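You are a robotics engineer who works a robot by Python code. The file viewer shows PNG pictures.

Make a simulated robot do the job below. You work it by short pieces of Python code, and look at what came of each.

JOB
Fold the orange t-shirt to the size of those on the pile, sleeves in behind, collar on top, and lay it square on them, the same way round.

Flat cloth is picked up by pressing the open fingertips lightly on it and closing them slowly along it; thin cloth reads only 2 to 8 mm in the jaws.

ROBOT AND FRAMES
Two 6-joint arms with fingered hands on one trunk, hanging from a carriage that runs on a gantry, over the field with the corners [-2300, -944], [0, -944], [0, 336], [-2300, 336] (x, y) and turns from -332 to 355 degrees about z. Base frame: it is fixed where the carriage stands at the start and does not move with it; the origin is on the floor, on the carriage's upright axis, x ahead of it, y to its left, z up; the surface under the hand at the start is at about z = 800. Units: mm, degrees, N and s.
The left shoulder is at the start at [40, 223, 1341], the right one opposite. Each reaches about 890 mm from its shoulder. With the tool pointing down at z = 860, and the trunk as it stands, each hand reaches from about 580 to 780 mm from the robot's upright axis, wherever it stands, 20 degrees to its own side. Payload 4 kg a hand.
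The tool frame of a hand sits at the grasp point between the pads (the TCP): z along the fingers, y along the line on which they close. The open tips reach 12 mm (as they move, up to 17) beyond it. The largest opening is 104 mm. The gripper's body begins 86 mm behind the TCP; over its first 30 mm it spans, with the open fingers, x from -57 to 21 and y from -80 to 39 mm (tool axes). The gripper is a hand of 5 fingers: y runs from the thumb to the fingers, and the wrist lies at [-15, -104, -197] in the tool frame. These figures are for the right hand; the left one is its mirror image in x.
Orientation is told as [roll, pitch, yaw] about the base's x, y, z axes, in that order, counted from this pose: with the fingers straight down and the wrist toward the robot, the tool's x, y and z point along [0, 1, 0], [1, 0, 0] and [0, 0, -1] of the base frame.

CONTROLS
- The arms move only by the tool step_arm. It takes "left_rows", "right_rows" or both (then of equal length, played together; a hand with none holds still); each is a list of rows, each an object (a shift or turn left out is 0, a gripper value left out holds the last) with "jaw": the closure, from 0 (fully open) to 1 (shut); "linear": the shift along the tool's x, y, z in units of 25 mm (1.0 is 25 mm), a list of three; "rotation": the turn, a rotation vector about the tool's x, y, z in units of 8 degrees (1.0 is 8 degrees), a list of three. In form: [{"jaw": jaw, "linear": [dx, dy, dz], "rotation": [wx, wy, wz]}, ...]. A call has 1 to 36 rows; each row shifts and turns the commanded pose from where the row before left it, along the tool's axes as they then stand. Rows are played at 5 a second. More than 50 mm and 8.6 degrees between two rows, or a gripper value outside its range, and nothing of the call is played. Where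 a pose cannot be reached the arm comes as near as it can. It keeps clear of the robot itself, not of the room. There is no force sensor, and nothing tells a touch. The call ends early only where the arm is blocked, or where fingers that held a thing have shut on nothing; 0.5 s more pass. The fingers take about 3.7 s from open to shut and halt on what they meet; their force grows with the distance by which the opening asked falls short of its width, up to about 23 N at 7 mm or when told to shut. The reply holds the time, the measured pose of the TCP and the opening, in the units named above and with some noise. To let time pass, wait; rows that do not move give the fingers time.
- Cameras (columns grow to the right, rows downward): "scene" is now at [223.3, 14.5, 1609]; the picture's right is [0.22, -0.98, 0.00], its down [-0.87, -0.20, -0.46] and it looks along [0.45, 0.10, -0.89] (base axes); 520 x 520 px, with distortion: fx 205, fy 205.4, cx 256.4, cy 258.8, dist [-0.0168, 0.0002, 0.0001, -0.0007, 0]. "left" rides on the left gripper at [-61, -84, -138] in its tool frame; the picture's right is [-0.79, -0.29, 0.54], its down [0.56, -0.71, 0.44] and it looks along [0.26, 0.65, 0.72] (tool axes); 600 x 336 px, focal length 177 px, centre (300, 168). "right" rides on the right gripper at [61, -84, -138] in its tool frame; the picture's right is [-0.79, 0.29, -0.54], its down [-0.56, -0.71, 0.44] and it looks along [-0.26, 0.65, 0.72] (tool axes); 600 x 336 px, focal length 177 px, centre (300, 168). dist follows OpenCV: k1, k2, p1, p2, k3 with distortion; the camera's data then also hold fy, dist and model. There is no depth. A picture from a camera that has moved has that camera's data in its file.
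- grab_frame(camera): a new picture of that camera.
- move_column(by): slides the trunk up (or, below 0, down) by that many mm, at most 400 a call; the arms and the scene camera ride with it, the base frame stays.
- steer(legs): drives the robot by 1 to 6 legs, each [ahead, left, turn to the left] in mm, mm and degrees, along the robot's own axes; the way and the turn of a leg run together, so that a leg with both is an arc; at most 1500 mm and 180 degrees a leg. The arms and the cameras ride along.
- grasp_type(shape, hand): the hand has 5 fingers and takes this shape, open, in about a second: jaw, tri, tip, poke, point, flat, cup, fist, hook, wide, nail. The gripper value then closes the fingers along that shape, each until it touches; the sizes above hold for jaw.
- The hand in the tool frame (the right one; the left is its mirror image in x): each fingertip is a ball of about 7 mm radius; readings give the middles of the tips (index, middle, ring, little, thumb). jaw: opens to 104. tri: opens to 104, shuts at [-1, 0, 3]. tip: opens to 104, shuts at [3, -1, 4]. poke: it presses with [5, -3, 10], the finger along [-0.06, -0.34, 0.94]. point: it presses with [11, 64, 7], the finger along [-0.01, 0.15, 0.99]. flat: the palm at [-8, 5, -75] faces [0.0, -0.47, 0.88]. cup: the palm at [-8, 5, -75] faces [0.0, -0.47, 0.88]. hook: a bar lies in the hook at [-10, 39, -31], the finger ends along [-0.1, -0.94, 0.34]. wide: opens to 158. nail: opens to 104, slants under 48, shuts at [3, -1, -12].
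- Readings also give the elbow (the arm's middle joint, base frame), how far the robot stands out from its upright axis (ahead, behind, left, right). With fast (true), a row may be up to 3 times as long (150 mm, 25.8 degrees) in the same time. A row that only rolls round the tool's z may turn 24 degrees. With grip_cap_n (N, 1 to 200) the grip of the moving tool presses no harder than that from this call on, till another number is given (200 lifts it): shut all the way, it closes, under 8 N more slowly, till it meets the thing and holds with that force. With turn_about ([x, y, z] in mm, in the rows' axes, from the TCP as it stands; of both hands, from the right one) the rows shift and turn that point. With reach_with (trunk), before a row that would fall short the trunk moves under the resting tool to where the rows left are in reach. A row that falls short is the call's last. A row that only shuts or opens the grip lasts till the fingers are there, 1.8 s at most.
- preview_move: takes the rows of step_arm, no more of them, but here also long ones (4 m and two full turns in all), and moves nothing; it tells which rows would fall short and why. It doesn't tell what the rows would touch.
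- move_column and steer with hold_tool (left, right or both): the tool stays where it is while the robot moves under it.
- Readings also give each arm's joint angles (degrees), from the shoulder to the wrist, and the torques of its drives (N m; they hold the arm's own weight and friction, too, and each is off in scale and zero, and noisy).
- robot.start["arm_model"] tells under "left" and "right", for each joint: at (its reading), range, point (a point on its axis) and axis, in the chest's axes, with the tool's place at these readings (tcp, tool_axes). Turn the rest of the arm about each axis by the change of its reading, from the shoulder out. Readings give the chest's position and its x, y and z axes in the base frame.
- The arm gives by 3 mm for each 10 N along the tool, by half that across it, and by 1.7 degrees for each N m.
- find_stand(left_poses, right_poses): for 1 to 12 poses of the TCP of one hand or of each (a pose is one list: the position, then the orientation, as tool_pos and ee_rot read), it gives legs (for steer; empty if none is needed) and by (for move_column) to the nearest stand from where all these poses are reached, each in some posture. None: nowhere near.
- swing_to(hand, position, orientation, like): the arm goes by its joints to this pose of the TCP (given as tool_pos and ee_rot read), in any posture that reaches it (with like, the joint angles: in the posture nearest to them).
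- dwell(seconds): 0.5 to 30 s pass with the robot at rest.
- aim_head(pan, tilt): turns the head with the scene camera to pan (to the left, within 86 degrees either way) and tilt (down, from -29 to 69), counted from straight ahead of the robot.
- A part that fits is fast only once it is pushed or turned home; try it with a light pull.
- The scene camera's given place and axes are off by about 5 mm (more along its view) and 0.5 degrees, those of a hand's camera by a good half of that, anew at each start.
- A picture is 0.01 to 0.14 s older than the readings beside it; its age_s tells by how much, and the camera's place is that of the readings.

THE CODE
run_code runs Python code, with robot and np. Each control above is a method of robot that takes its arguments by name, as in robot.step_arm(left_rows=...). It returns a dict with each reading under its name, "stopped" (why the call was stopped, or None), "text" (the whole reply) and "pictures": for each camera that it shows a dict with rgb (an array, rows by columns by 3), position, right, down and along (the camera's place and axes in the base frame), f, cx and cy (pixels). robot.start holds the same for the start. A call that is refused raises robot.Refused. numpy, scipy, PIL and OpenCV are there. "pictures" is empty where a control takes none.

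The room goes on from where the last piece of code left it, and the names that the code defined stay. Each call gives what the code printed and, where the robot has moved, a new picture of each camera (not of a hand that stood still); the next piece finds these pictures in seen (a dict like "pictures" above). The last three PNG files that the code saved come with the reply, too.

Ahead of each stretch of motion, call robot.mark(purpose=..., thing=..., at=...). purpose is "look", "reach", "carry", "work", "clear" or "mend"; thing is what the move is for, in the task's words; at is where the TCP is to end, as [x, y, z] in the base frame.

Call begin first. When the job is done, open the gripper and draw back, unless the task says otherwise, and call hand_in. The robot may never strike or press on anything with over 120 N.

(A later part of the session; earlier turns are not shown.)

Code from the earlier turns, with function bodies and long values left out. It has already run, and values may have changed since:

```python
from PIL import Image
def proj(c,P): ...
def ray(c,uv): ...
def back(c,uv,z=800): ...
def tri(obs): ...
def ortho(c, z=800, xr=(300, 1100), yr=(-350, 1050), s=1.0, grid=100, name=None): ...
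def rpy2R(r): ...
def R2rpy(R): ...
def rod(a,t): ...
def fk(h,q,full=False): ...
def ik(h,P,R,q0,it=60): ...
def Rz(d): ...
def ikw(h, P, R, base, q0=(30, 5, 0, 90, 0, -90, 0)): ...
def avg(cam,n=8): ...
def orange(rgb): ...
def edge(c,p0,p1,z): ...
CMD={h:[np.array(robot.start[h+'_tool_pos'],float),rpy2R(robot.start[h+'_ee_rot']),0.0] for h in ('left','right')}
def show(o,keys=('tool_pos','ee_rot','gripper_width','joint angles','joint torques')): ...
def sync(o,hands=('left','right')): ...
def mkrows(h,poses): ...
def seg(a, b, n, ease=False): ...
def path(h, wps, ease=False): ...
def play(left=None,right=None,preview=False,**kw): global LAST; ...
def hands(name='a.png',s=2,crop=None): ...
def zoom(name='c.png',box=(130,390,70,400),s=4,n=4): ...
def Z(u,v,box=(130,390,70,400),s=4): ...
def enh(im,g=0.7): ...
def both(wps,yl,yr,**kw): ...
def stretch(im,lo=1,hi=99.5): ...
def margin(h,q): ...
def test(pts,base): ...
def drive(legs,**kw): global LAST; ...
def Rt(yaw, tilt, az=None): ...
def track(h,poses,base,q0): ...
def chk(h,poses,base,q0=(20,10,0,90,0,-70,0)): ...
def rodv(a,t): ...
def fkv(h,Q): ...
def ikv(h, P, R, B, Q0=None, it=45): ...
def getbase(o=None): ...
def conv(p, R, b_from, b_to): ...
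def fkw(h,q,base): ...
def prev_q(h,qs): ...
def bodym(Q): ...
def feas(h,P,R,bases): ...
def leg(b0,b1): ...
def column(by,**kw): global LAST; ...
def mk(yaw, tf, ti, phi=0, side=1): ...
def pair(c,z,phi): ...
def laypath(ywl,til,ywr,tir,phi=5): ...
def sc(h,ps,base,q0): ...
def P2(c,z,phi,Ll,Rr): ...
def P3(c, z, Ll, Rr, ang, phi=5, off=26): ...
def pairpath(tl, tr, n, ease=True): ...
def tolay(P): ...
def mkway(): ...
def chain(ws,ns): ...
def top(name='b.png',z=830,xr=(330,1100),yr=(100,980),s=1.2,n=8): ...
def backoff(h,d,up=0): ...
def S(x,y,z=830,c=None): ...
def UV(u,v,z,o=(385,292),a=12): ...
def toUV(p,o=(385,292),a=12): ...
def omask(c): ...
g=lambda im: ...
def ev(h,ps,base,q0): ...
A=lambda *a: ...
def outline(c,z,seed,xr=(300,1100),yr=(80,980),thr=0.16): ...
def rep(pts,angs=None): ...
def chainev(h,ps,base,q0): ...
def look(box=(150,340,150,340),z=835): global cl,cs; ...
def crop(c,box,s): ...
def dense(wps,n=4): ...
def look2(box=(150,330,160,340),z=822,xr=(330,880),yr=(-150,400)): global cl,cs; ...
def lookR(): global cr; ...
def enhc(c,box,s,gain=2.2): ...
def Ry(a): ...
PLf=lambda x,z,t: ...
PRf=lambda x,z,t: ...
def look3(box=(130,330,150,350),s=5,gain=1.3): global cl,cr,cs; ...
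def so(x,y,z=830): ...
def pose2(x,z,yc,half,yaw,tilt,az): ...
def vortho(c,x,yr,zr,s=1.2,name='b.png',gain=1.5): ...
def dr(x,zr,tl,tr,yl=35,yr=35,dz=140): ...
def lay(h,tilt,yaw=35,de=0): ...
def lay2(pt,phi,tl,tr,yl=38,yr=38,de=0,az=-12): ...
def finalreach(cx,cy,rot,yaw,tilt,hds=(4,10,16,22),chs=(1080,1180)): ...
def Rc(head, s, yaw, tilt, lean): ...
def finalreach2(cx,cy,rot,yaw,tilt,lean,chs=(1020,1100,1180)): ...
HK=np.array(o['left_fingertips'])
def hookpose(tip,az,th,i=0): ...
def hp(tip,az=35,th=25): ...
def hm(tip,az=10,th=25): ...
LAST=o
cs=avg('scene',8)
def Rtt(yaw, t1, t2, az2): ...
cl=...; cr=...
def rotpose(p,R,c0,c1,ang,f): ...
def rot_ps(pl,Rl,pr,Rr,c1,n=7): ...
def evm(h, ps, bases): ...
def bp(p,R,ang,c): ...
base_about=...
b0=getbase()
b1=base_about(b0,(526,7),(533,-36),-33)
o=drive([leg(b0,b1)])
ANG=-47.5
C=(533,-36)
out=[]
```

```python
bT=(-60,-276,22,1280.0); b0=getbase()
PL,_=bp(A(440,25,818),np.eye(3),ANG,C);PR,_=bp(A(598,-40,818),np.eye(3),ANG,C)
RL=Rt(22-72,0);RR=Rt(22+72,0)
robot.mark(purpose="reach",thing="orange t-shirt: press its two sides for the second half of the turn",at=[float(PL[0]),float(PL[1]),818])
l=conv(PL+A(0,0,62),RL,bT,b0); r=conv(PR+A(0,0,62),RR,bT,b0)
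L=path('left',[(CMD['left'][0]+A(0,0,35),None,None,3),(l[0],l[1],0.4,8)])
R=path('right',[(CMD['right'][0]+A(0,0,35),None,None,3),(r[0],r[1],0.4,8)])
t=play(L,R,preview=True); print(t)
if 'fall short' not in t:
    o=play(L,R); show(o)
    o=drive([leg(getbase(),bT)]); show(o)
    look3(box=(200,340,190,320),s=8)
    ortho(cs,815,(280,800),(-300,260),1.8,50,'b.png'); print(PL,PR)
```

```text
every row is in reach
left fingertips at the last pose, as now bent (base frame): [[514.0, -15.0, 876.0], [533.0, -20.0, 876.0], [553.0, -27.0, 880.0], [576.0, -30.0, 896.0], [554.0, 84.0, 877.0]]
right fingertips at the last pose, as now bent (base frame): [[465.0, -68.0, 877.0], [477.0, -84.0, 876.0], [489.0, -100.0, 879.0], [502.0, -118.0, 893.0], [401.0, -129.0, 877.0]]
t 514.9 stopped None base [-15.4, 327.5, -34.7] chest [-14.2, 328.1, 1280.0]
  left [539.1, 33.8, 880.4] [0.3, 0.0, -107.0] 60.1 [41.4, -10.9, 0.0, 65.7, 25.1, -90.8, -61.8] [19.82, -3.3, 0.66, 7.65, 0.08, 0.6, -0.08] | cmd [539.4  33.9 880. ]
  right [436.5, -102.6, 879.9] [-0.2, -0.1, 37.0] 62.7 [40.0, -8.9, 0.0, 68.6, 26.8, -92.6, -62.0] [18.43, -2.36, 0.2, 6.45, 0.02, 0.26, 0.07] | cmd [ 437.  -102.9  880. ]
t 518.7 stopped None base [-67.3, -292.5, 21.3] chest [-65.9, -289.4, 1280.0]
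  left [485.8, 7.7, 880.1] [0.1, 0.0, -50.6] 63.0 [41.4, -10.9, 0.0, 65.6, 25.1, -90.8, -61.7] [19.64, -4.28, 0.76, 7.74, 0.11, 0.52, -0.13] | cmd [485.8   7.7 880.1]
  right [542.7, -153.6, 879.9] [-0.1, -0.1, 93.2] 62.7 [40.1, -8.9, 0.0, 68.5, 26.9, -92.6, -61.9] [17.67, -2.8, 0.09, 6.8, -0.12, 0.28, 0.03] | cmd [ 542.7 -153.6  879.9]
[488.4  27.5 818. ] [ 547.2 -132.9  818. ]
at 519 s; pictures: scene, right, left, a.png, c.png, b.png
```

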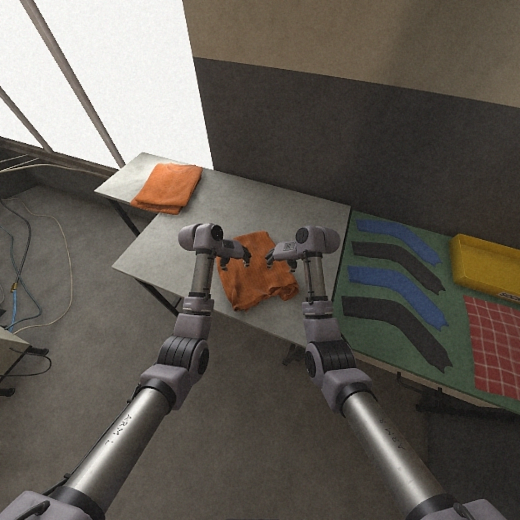

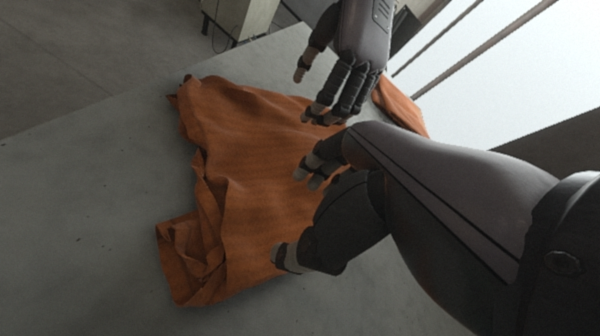

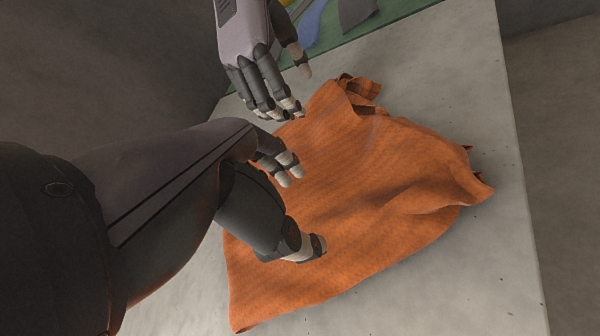

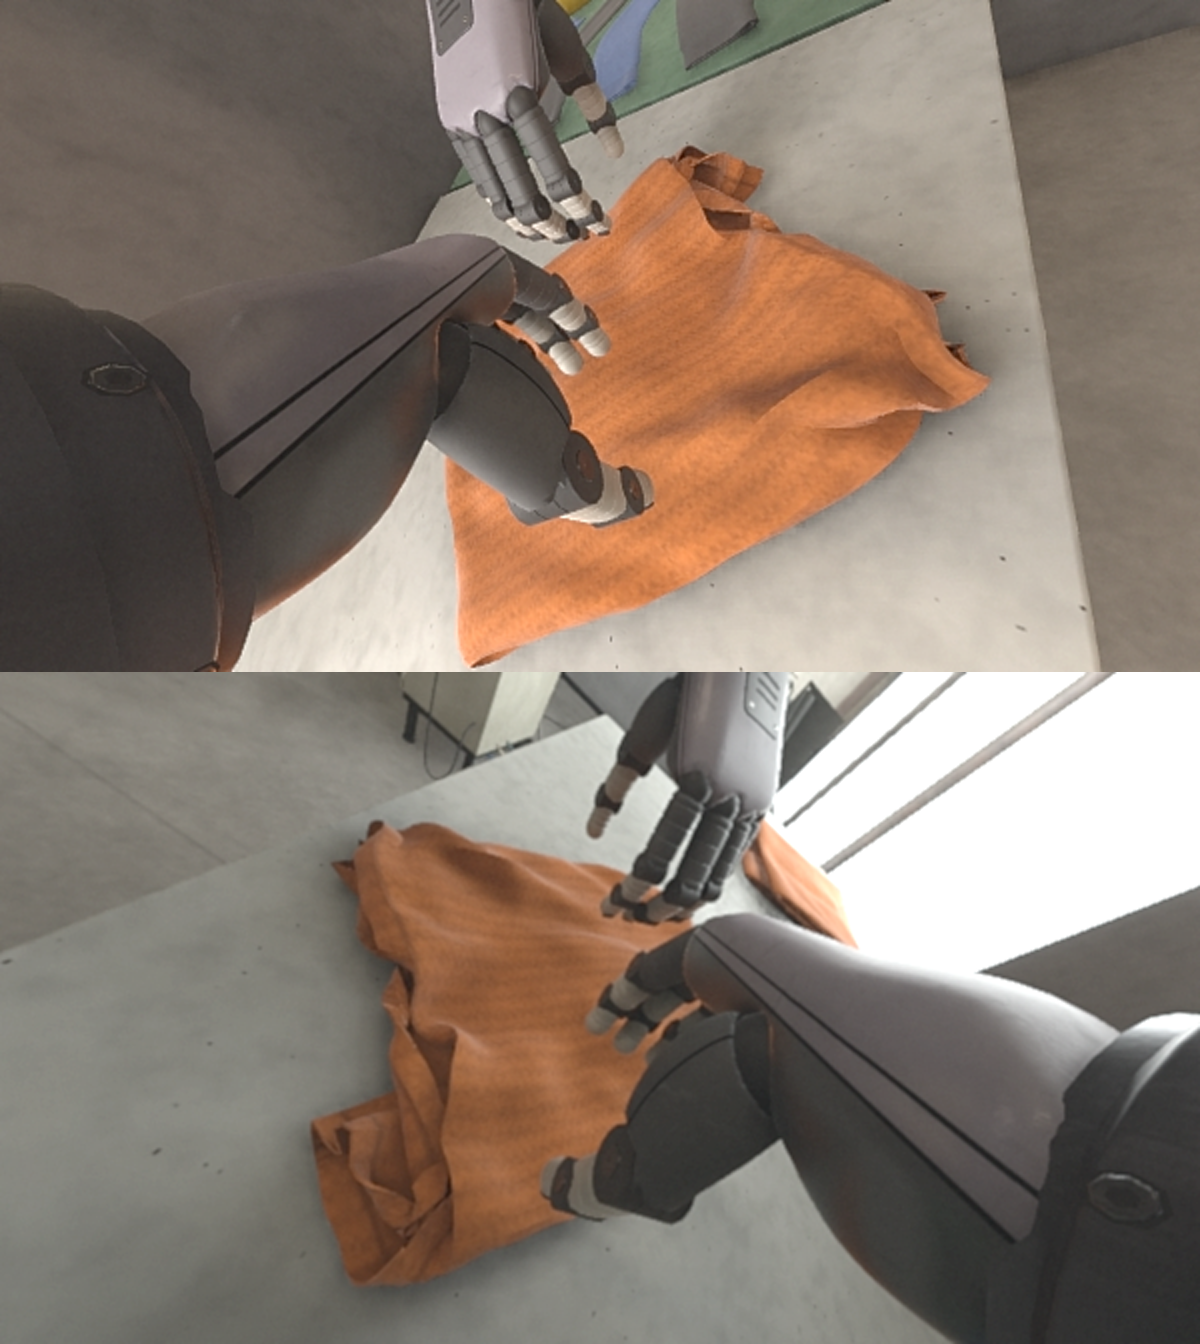

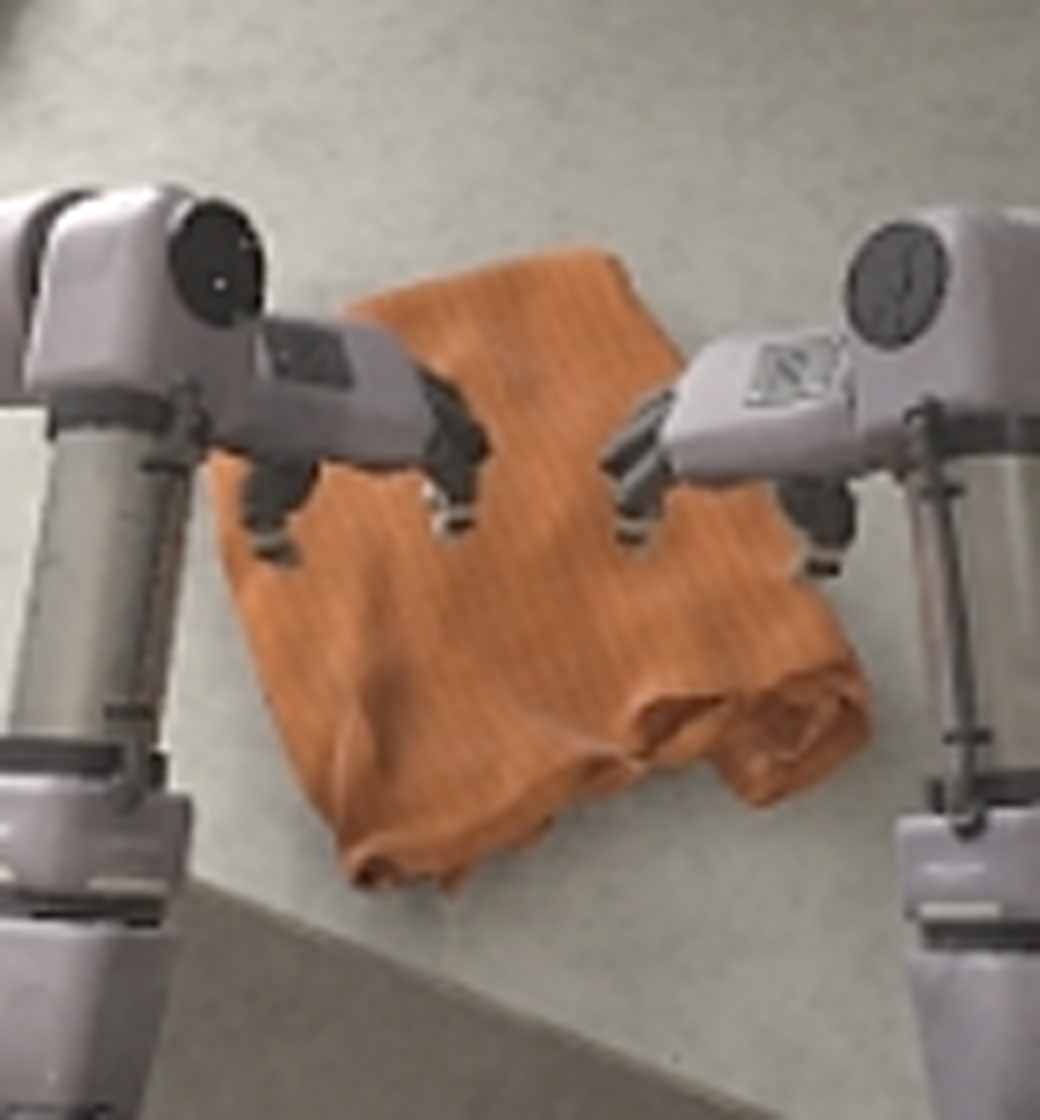

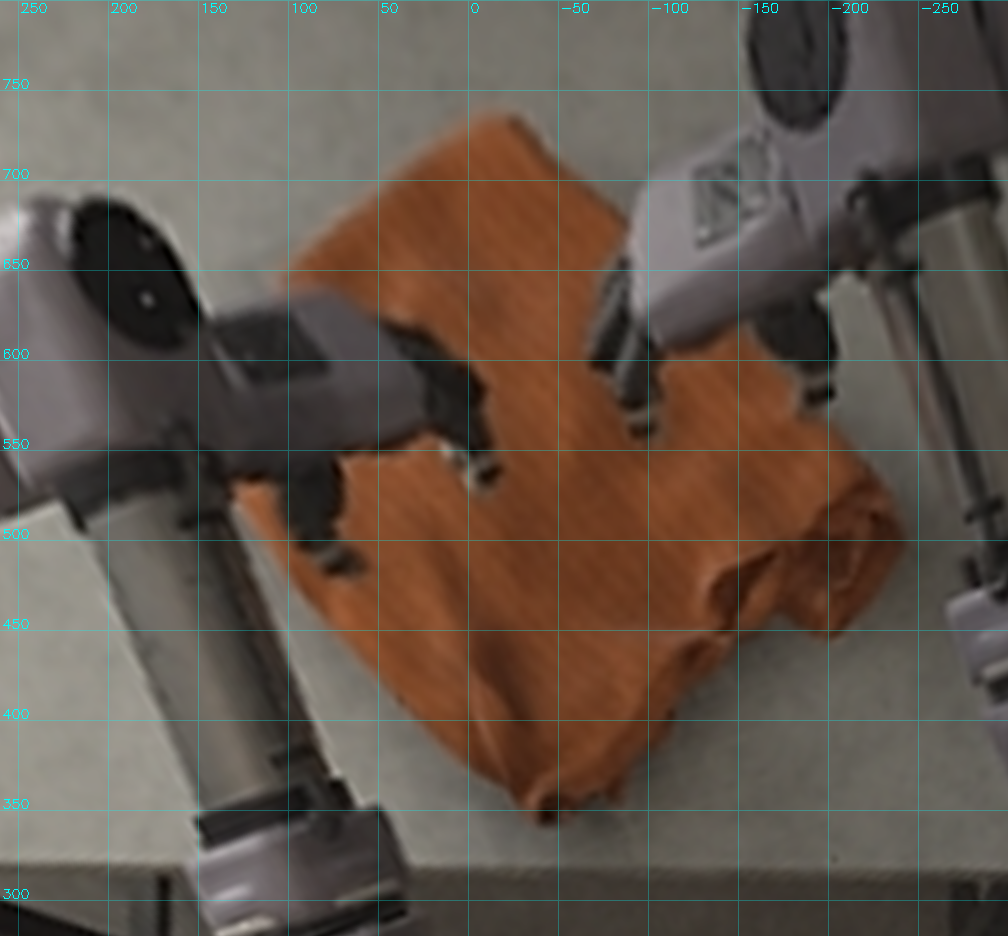

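```python
L=path('left',[((488,22,840),None,None,3),((488,22,817.5),None,None,4)])
R=path('right',[((547,-133,840),None,None,3),((547,-133,817.5),None,None,4)])
t=play(L,R,preview=True); print(t)
if 'fall short' not in t:
    o=play(L,R); show(o)
    if max(o['left_tool_pos'][2],o['right_tool_pos'][2])<825:
        robot.mark(purpose="work",thing="orange t-shirt: turn the bundle until its collar end faces the table edge",at=[490,-20,819])
        b0=getbase(); b1=base_about(b0,(540,-35),(488,-20),-43.3); print(b1)
        o=drive([leg(b0,b1)]); show(o)
    look3(box=(200,340,210,340),s=8)
    ortho(cs,815,(230,750),(-300,260),1.8,50,'b.png');
```

```text
every row is in reach
left fingertips at the last pose, as now bent (base frame): [[505.0, -13.0, 814.0], [520.0, -1.0, 814.0], [535.0, 10.0, 818.0], [552.0, 24.0, 830.0], [464.0, 51.0, 815.0]]
right fingertips at the last pose, as now bent (base frame): [[536.0, -96.0, 814.0], [555.0, -95.0, 814.0], [574.0, -94.0, 817.0], [596.0, -91.0, 830.0], [549.0, -172.0, 815.0]]
t 520.5 stopped None base [-67.2, -292.8, 21.3] chest [-65.4, -289.6, 1280.2]
  left [489.6, 21.6, 819.8] [0.2, -0.3, -50.6] 63.0 [43.0, -8.4, 0.0, 52.3, 28.1, -80.6, -68.0] [17.69, -2.6, 0.38, 6.03, -0.21, 0.61, -0.19] | cmd [488.   22.  817.5]
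  right [547.9, -132.5, 820.0] [-0.2, -0.1, 93.2] 63.0 [42.7, -9.7, 0.0, 52.6, 26.8, -80.3, -67.3] [15.8, -2.79, 0.22, 5.53, -0.44, 0.17, -0.02] | cmd [ 547.  -133.   817.5]
(np.float64(-127.20298014098523), np.float64(209.9034867627077), -21.97948415199777, 1280.2)
t 528.7 stopped None base [-124.8, 210.7, -22.6] chest [-123.8, 209.2, 1280.0]
  left [491.5, 48.5, 818.5] [0.2, -0.1, -94.5] 60.7 [42.9, -8.4, 0.0, 52.2, 27.9, -80.5, -68.0] [18.47, -4.01, 0.8, 6.81, 0.02, 0.34, -0.14] | cmd [491.5  48.5 818.5]
  right [426.3, -103.3, 819.1] [-0.2, -0.1, 49.2] 41.9 [42.6, -9.7, 0.0, 52.5, 26.8, -80.2, -67.3] [16.85, -2.14, 0.28, 5.39, -0.44, -0.1, 0.04] | cmd [ 426.3 -103.3  819.1]
at 529 s; pictures: scene, right, left, a.png, c.png, b.png
```

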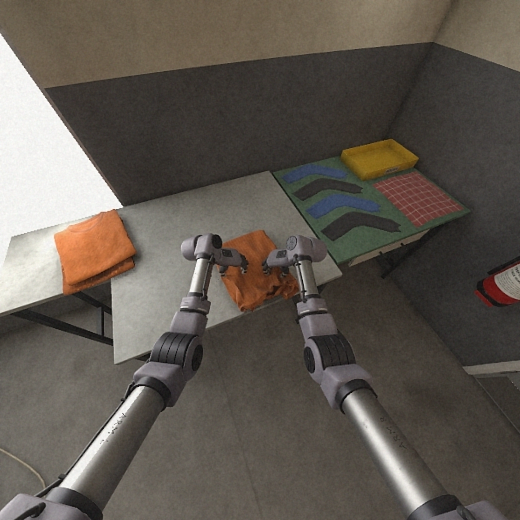

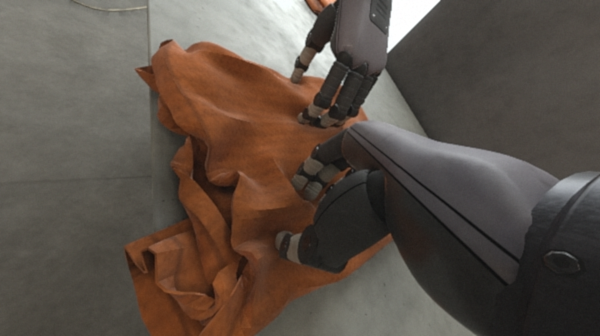

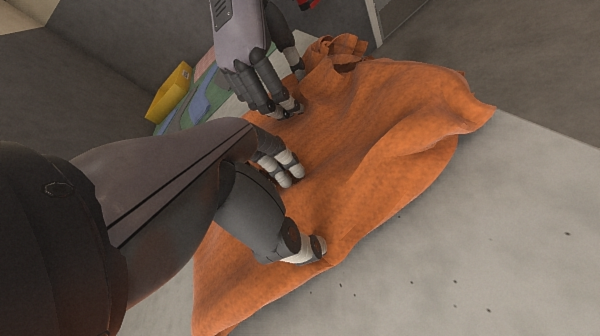

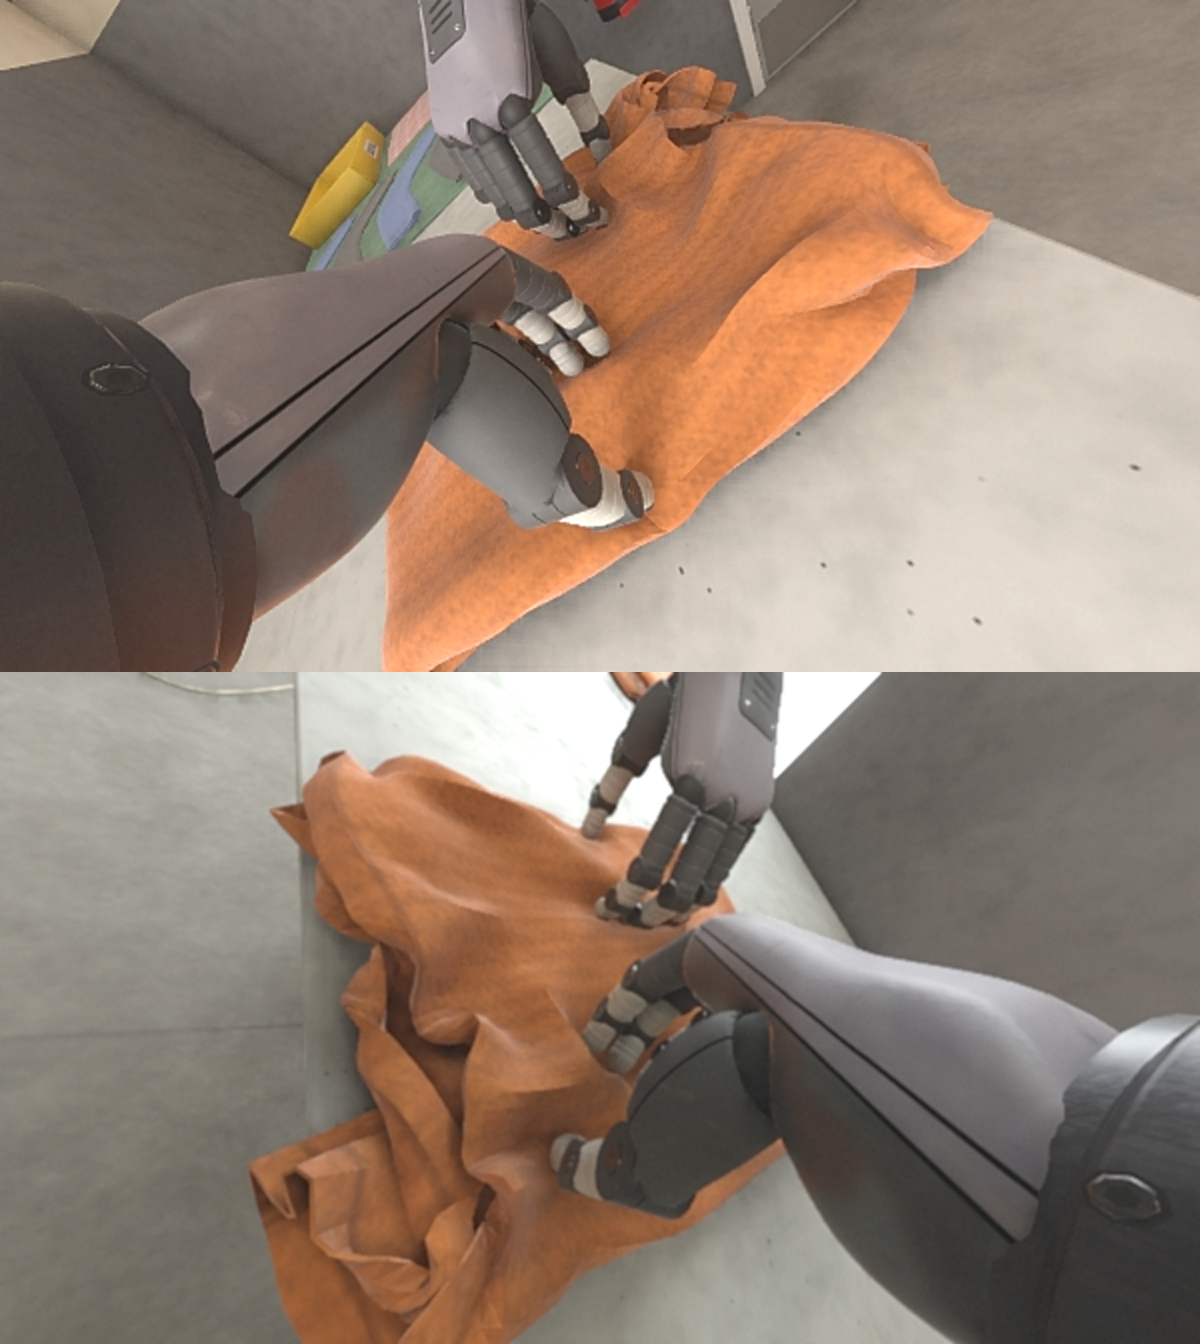

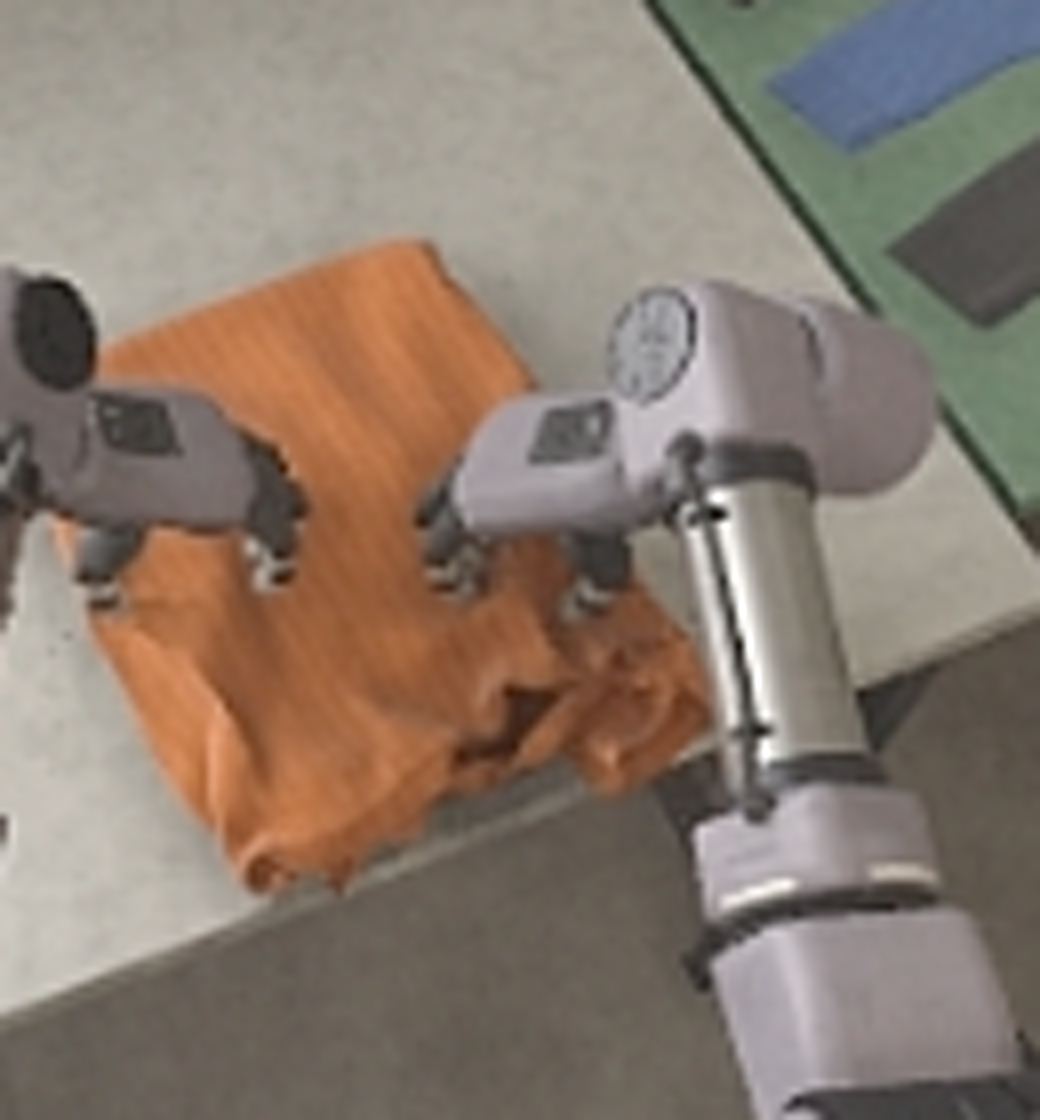

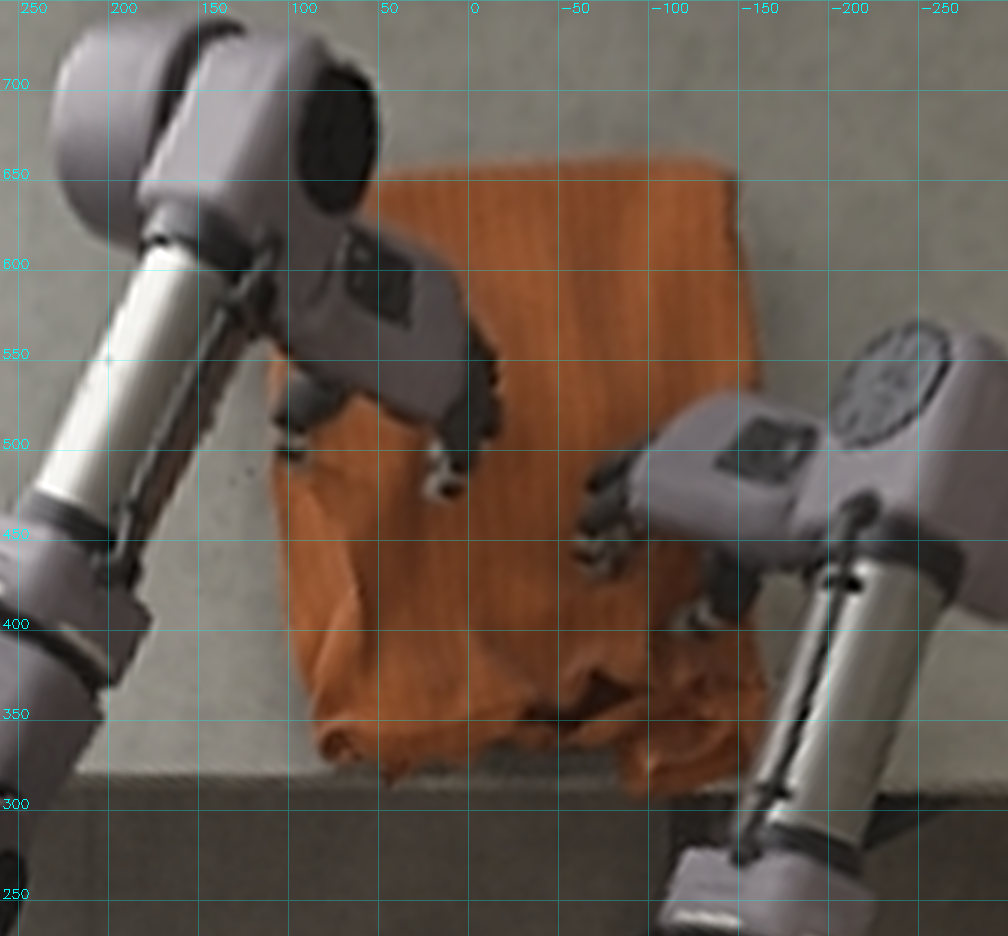

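```python
print(HK)
a=ortho(cs,835,(600,1100),(350,850),2,50)
b=ortho(cs,817,(600,1100),(350,850),2,50)
Image.fromarray(np.hstack([a,b])).save('b.png')
print(cs['position'])
```

```text
[[ -8.5  34.2 -16.5]
 [ 10.4  39.3  -9.8]
 [ 28.1  34.1 -14.6]
 [ 47.9  23.1 -29.6]
 [-49.5  49.2 -41.2]]
[  89.   120.3 1554.1]
at 529 s; pictures: b.png
```

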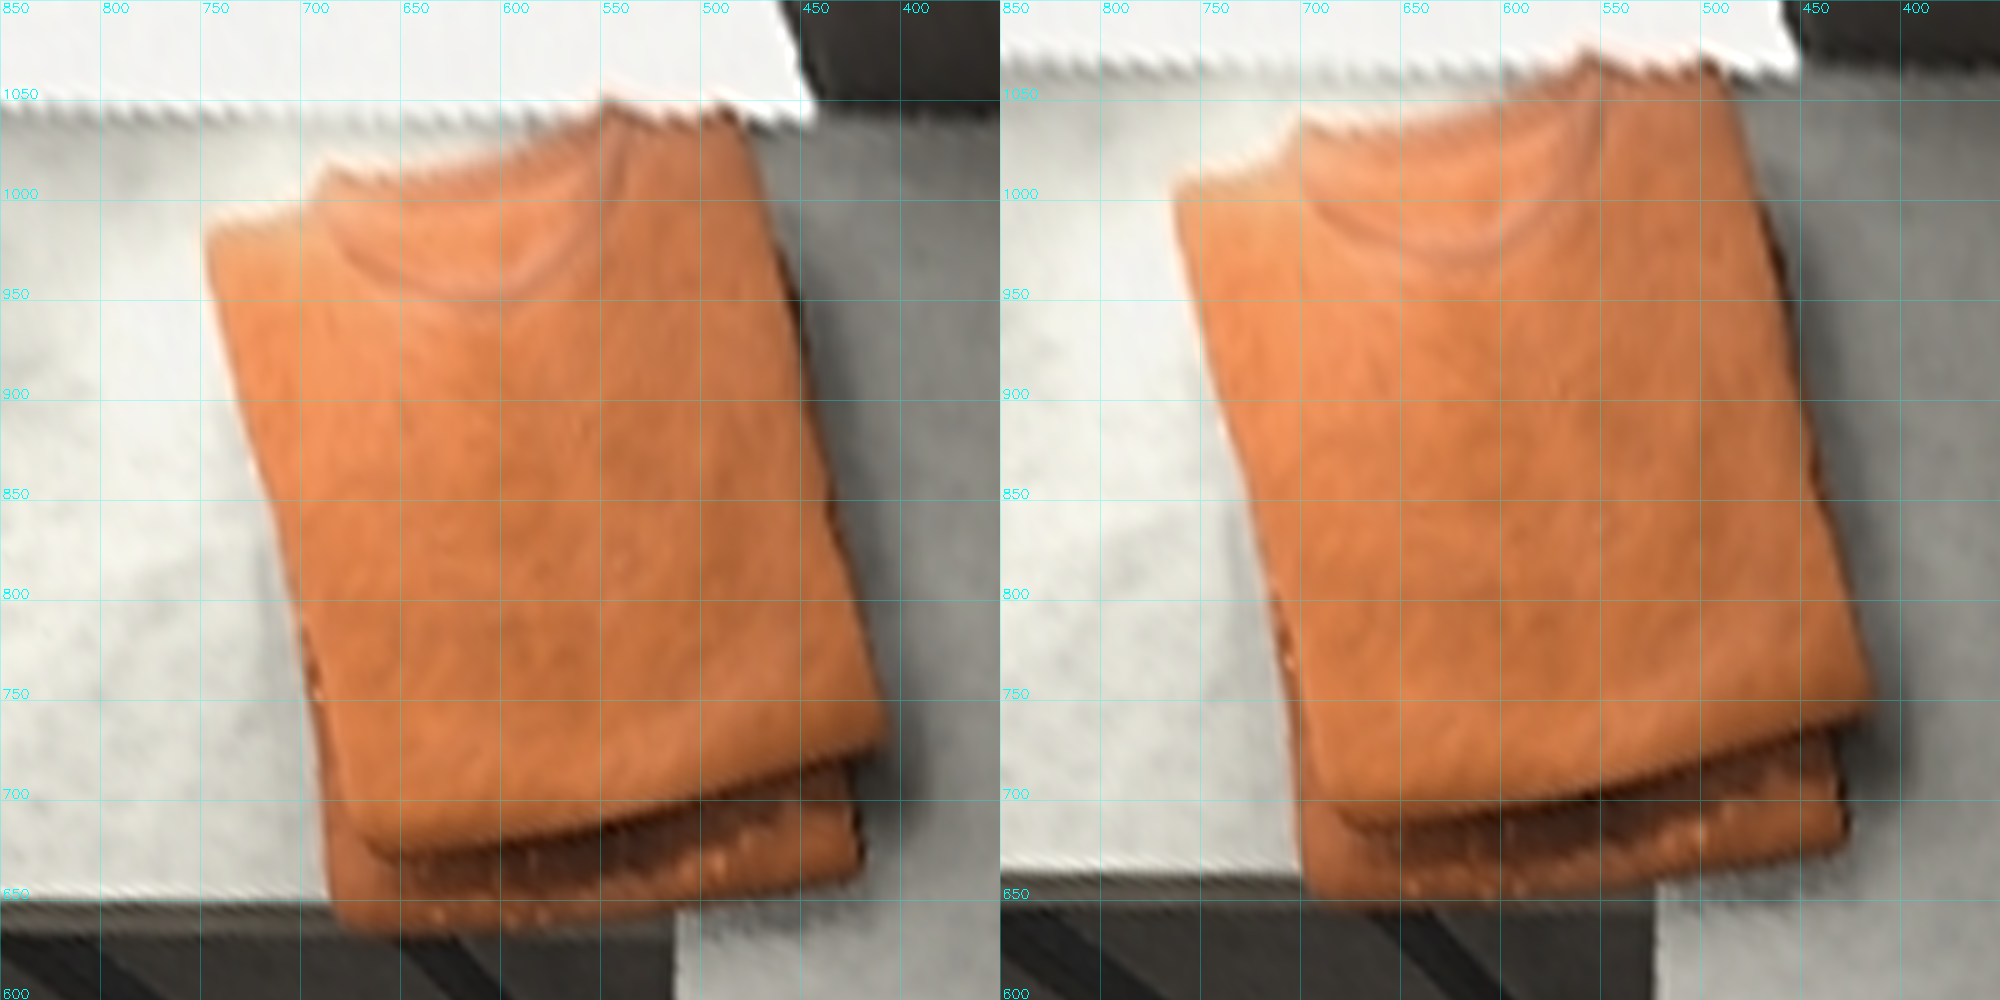

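```python
TIPS={'right':np.array([[6,7,4],[-10,7,4],[-26,8,0],[-45,9,-12],[0,-8,3.]])}; TIPS['left']=TIPS['right']*[-1,1,1]
def sq(h,tip,head,tilt=25,lean=10,yaw=0):
    s=1 if h=='left' else -1; R=Rc(head,s,yaw,tilt,lean); return np.array(tip,float)-R@TIPS[h][0],R
ctr=A(698,540,0); rot=12.8   # middle of the top shirt's near edge
def ct(s,u,gap,z,ctr=ctr,rot=rot): return ctr+Rz(rot)@A(u,s*(139+7+gap),z)
for u in (70,100):
 for tilt in (15,25,35):
  for cz in (1150,1220,1280):
    b=(-3,333,14,cz); ms=[]
    for h,s in (('left',1),('right',-1)):
        ps=[sq(h,ct(s,u,20,890),rot,tilt),sq(h,ct(s,u,0,828),rot,tilt),sq(h,ct(s,u-38,0,816),rot,tilt)]
        m,Q=evm(h,ps,[b]); ms.append(np.round(m[0]))
    print(u,tilt,cz,*ms,np.round(Q[0,1]))
p,R=sq('right',A(0,0,817),0); print(np.round(p+TIPS['right']@R.T,1))
```

```text
70 15 1150 [20. 17. 14.] [12. 10.  6.] [ 52. -12.   0.  48.  -6. -47.  11.]
70 15 1220 [20. 18. 14.] [12. 11.  7.] [ 52. -11.   0.  33.  -7. -33.  13.]
70 15 1280 [ 20. -18.  16.] [ 13. -11.   9.] [ 53. -10.   0.  21.  -6. -22.  12.]
70 25 1150 [18. 15. 12.] [10.  8.  4.] [ 45. -12.   0.  55.  -8. -37.   9.]
70 25 1220 [17. 16. 12.] [10.  9.  5.] [ 45. -11.   0.  41. -10. -24.  12.]
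70 25 1280 [18. -2. 14.] [ 10. -17.   7.] [ 52. -11.   0.  16.  -8.  -7.  13.]
70 35 1150 [16. 14. 10.] [7. 6. 2.] [ 40. -13.   0.  57.  -9. -25.   8.]
70 35 1220 [16. 15. 11.] [8. 8. 3.] [ 41. -11.   0.  41. -17. -10.  17.]
70 35 1280 [17. 20. 13.] [ 9.  8. -8.] [ 54. -10.   0.  10.  18.   9. -14.]
100 15 1150 [20. 18. 17.] [14. 12.  9.] [ 62. -11.   0.  26.  -6. -36.  13.]
100 15 1220 [ 12. -23.  17.] [ 14. -15.  11.] [ 61. -10.   0.  18.  -6. -26.  13.]
100 15 1280 [-23. -46. -16.] [-13. -39. -11.] [ 63.  -9.   0.   2.  -5. -13.  14.]
100 25 1150 [20. 18. 14.] [13. 11.  7.] [ 53. -11.   0.  39.  -8. -30.  12.]
100 25 1220 [20. -8. 15.] [13. -6.  8.] [ 64. -10.   0.   2. -29.  -1.  36.]
100 25 1280 [ -5. -41.  11.] [ 12. -35. -16.] [ 52. -11.   0.  22.   6. -12.  -1.]
100 35 1150 [18. 16. 13.] [10.  9.  5.] [ 47. -11.   0.  43. -11. -19.  12.]
100 35 1220 [19. 20. 14.] [ 11. -19.   7.] [ 54. -10.   0.  15. -15.   2.  19.]
100 35 1280 [ 21. -30.  20.] [ -3. -21.   8.] [ 56.  -5.   0.  18.  90.  -2. -85.]
[[  0.    0.  817. ]
 [  1.2 -15.8 814.5]
 [  1.6 -32.2 816. ]
 [ -1.1 -53.  824.1]
 [-13.6  -6.1 810.6]]
at 529 s; pictures: none, as the robot has not moved
```

```python
bT=(-3,331,14,1180.0); b0=getbase()
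hl=sq('left',ct(1,70,22,880),rot,15); hr=sq('right',ct(-1,70,22,880),rot,15)
robot.mark(purpose="reach",thing="pile: take it by its sides to bring it within reach",at=[float(v) for v in hl[0]])
l=conv(*hl,bT,b0); r=conv(*hr,bT,b0)
L=path('left',[(CMD['left'][0]+A(0,0,45),None,0.3,3),(l[0],l[1],1.0,14)])
R=path('right',[(CMD['right'][0]+A(0,0,45),None,0.3,3),(r[0],r[1],1.0,14)])
t=play(L,R,preview=True); print(t)
if 'fall short' not in t:
    o=play(L,R); show(o)
    cB=avg('scene',6); ortho(cB,815,(230,750),(-300,260),1.8,50,'c.png')
    o=drive([leg(getbase(),bT)]); show(o)
    o=column(bT[3]-getbase()[3]); show(o)
    cr=avg('right',4); cl=avg('left',4); cs=avg('scene',8)
    Image.fromarray(np.vstack([enhc(c,(0,336,0,600),2,1.1) for c in (cl,cr)])).save('a.png')
    Image.fromarray(np.hstack([ortho(c,828,(600,1000),(350,780),1.5,50) for c in (cl,cs,cr)])).save('b.png')
```

```text
every row is in reach
left fingertips at the last pose, as now bent (base frame): [[721.0, 69.0, 988.0], [729.0, 85.0, 985.0], [738.0, 103.0, 986.0], [746.0, 125.0, 993.0], [657.0, 107.0, 968.0]]
right fingertips at the last pose, as now bent (base frame): [[576.0, -230.0, 985.0], [569.0, -246.0, 983.0], [558.0, -261.0, 980.0], [548.0, -281.0, 990.0], [524.0, -216.0, 971.0]]
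t 532.7 stopped None base [-124.7, 211.2, -22.6] chest [-124.4, 209.6, 1280.0]
  left [690.2, 92.4, 980.8] [-10.2, -14.9, -23.8] 0.0 [54.1, -2.6, 0.0, 50.0, 8.0, -52.1, 0.7] [21.97, -1.93, 0.75, 8.85, -0.67, 1.35, -0.11] | cmd [691.1  92.4 981. ]
  right [548.9, -226.7, 980.4] [10.1, -15.0, -23.7] 0.0 [52.1, -9.8, 0.0, 51.7, -3.3, -51.3, 8.7] [20.38, -2.77, 0.19, 7.66, -0.94, 0.99, -0.03] | cmd [ 549.7 -226.9  981. ]
t 534.9 stopped None base [1.1, 332.9, 13.6] chest [-0.3, 330.1, 1280.0]
  left [725.7, 716.9, 980.2] [-10.2, -14.9, 12.4] 0.0 [54.1, -2.6, 0.0, 50.1, 8.1, -52.1, 0.6] [22.15, -0.95, 0.44, 8.82, -0.65, 1.35, 0.0] | cmd [725.7 716.9 980.2]
  right [800.7, 376.1, 980.2] [10.0, -15.0, 12.7] 0.0 [52.1, -9.8, 0.0, 51.7, -3.3, -51.3, 8.6] [20.4, -2.44, 0.27, 7.6, -0.77, 0.98, -0.01] | cmd [800.7 376.1 980.2]
t 536.7 stopped None base [1.4, 333.2, 13.6] chest [0.6, 331.4, 1180.2]
  left [726.8, 719.0, 881.9] [-10.1, -15.0, 12.5] 0.0 [54.1, -2.7, 0.0, 50.0, 8.0, -52.1, 0.6] [23.01, -1.19, 0.84, 8.79, -0.5, 1.26, -0.07] | cmd [726.8 719.  881.9]
  right [802.0, 378.3, 881.5] [10.1, -15.1, 12.7] 0.0 [52.1, -9.8, 0.0, 51.7, -3.2, -51.3, 8.6] [20.1, -2.5, 0.15, 7.08, -0.94, 0.96, 0.05] | cmd [802.  378.3 881.5]
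at 537 s; pictures: scene, right, left, c.png, a.png, b.png
```

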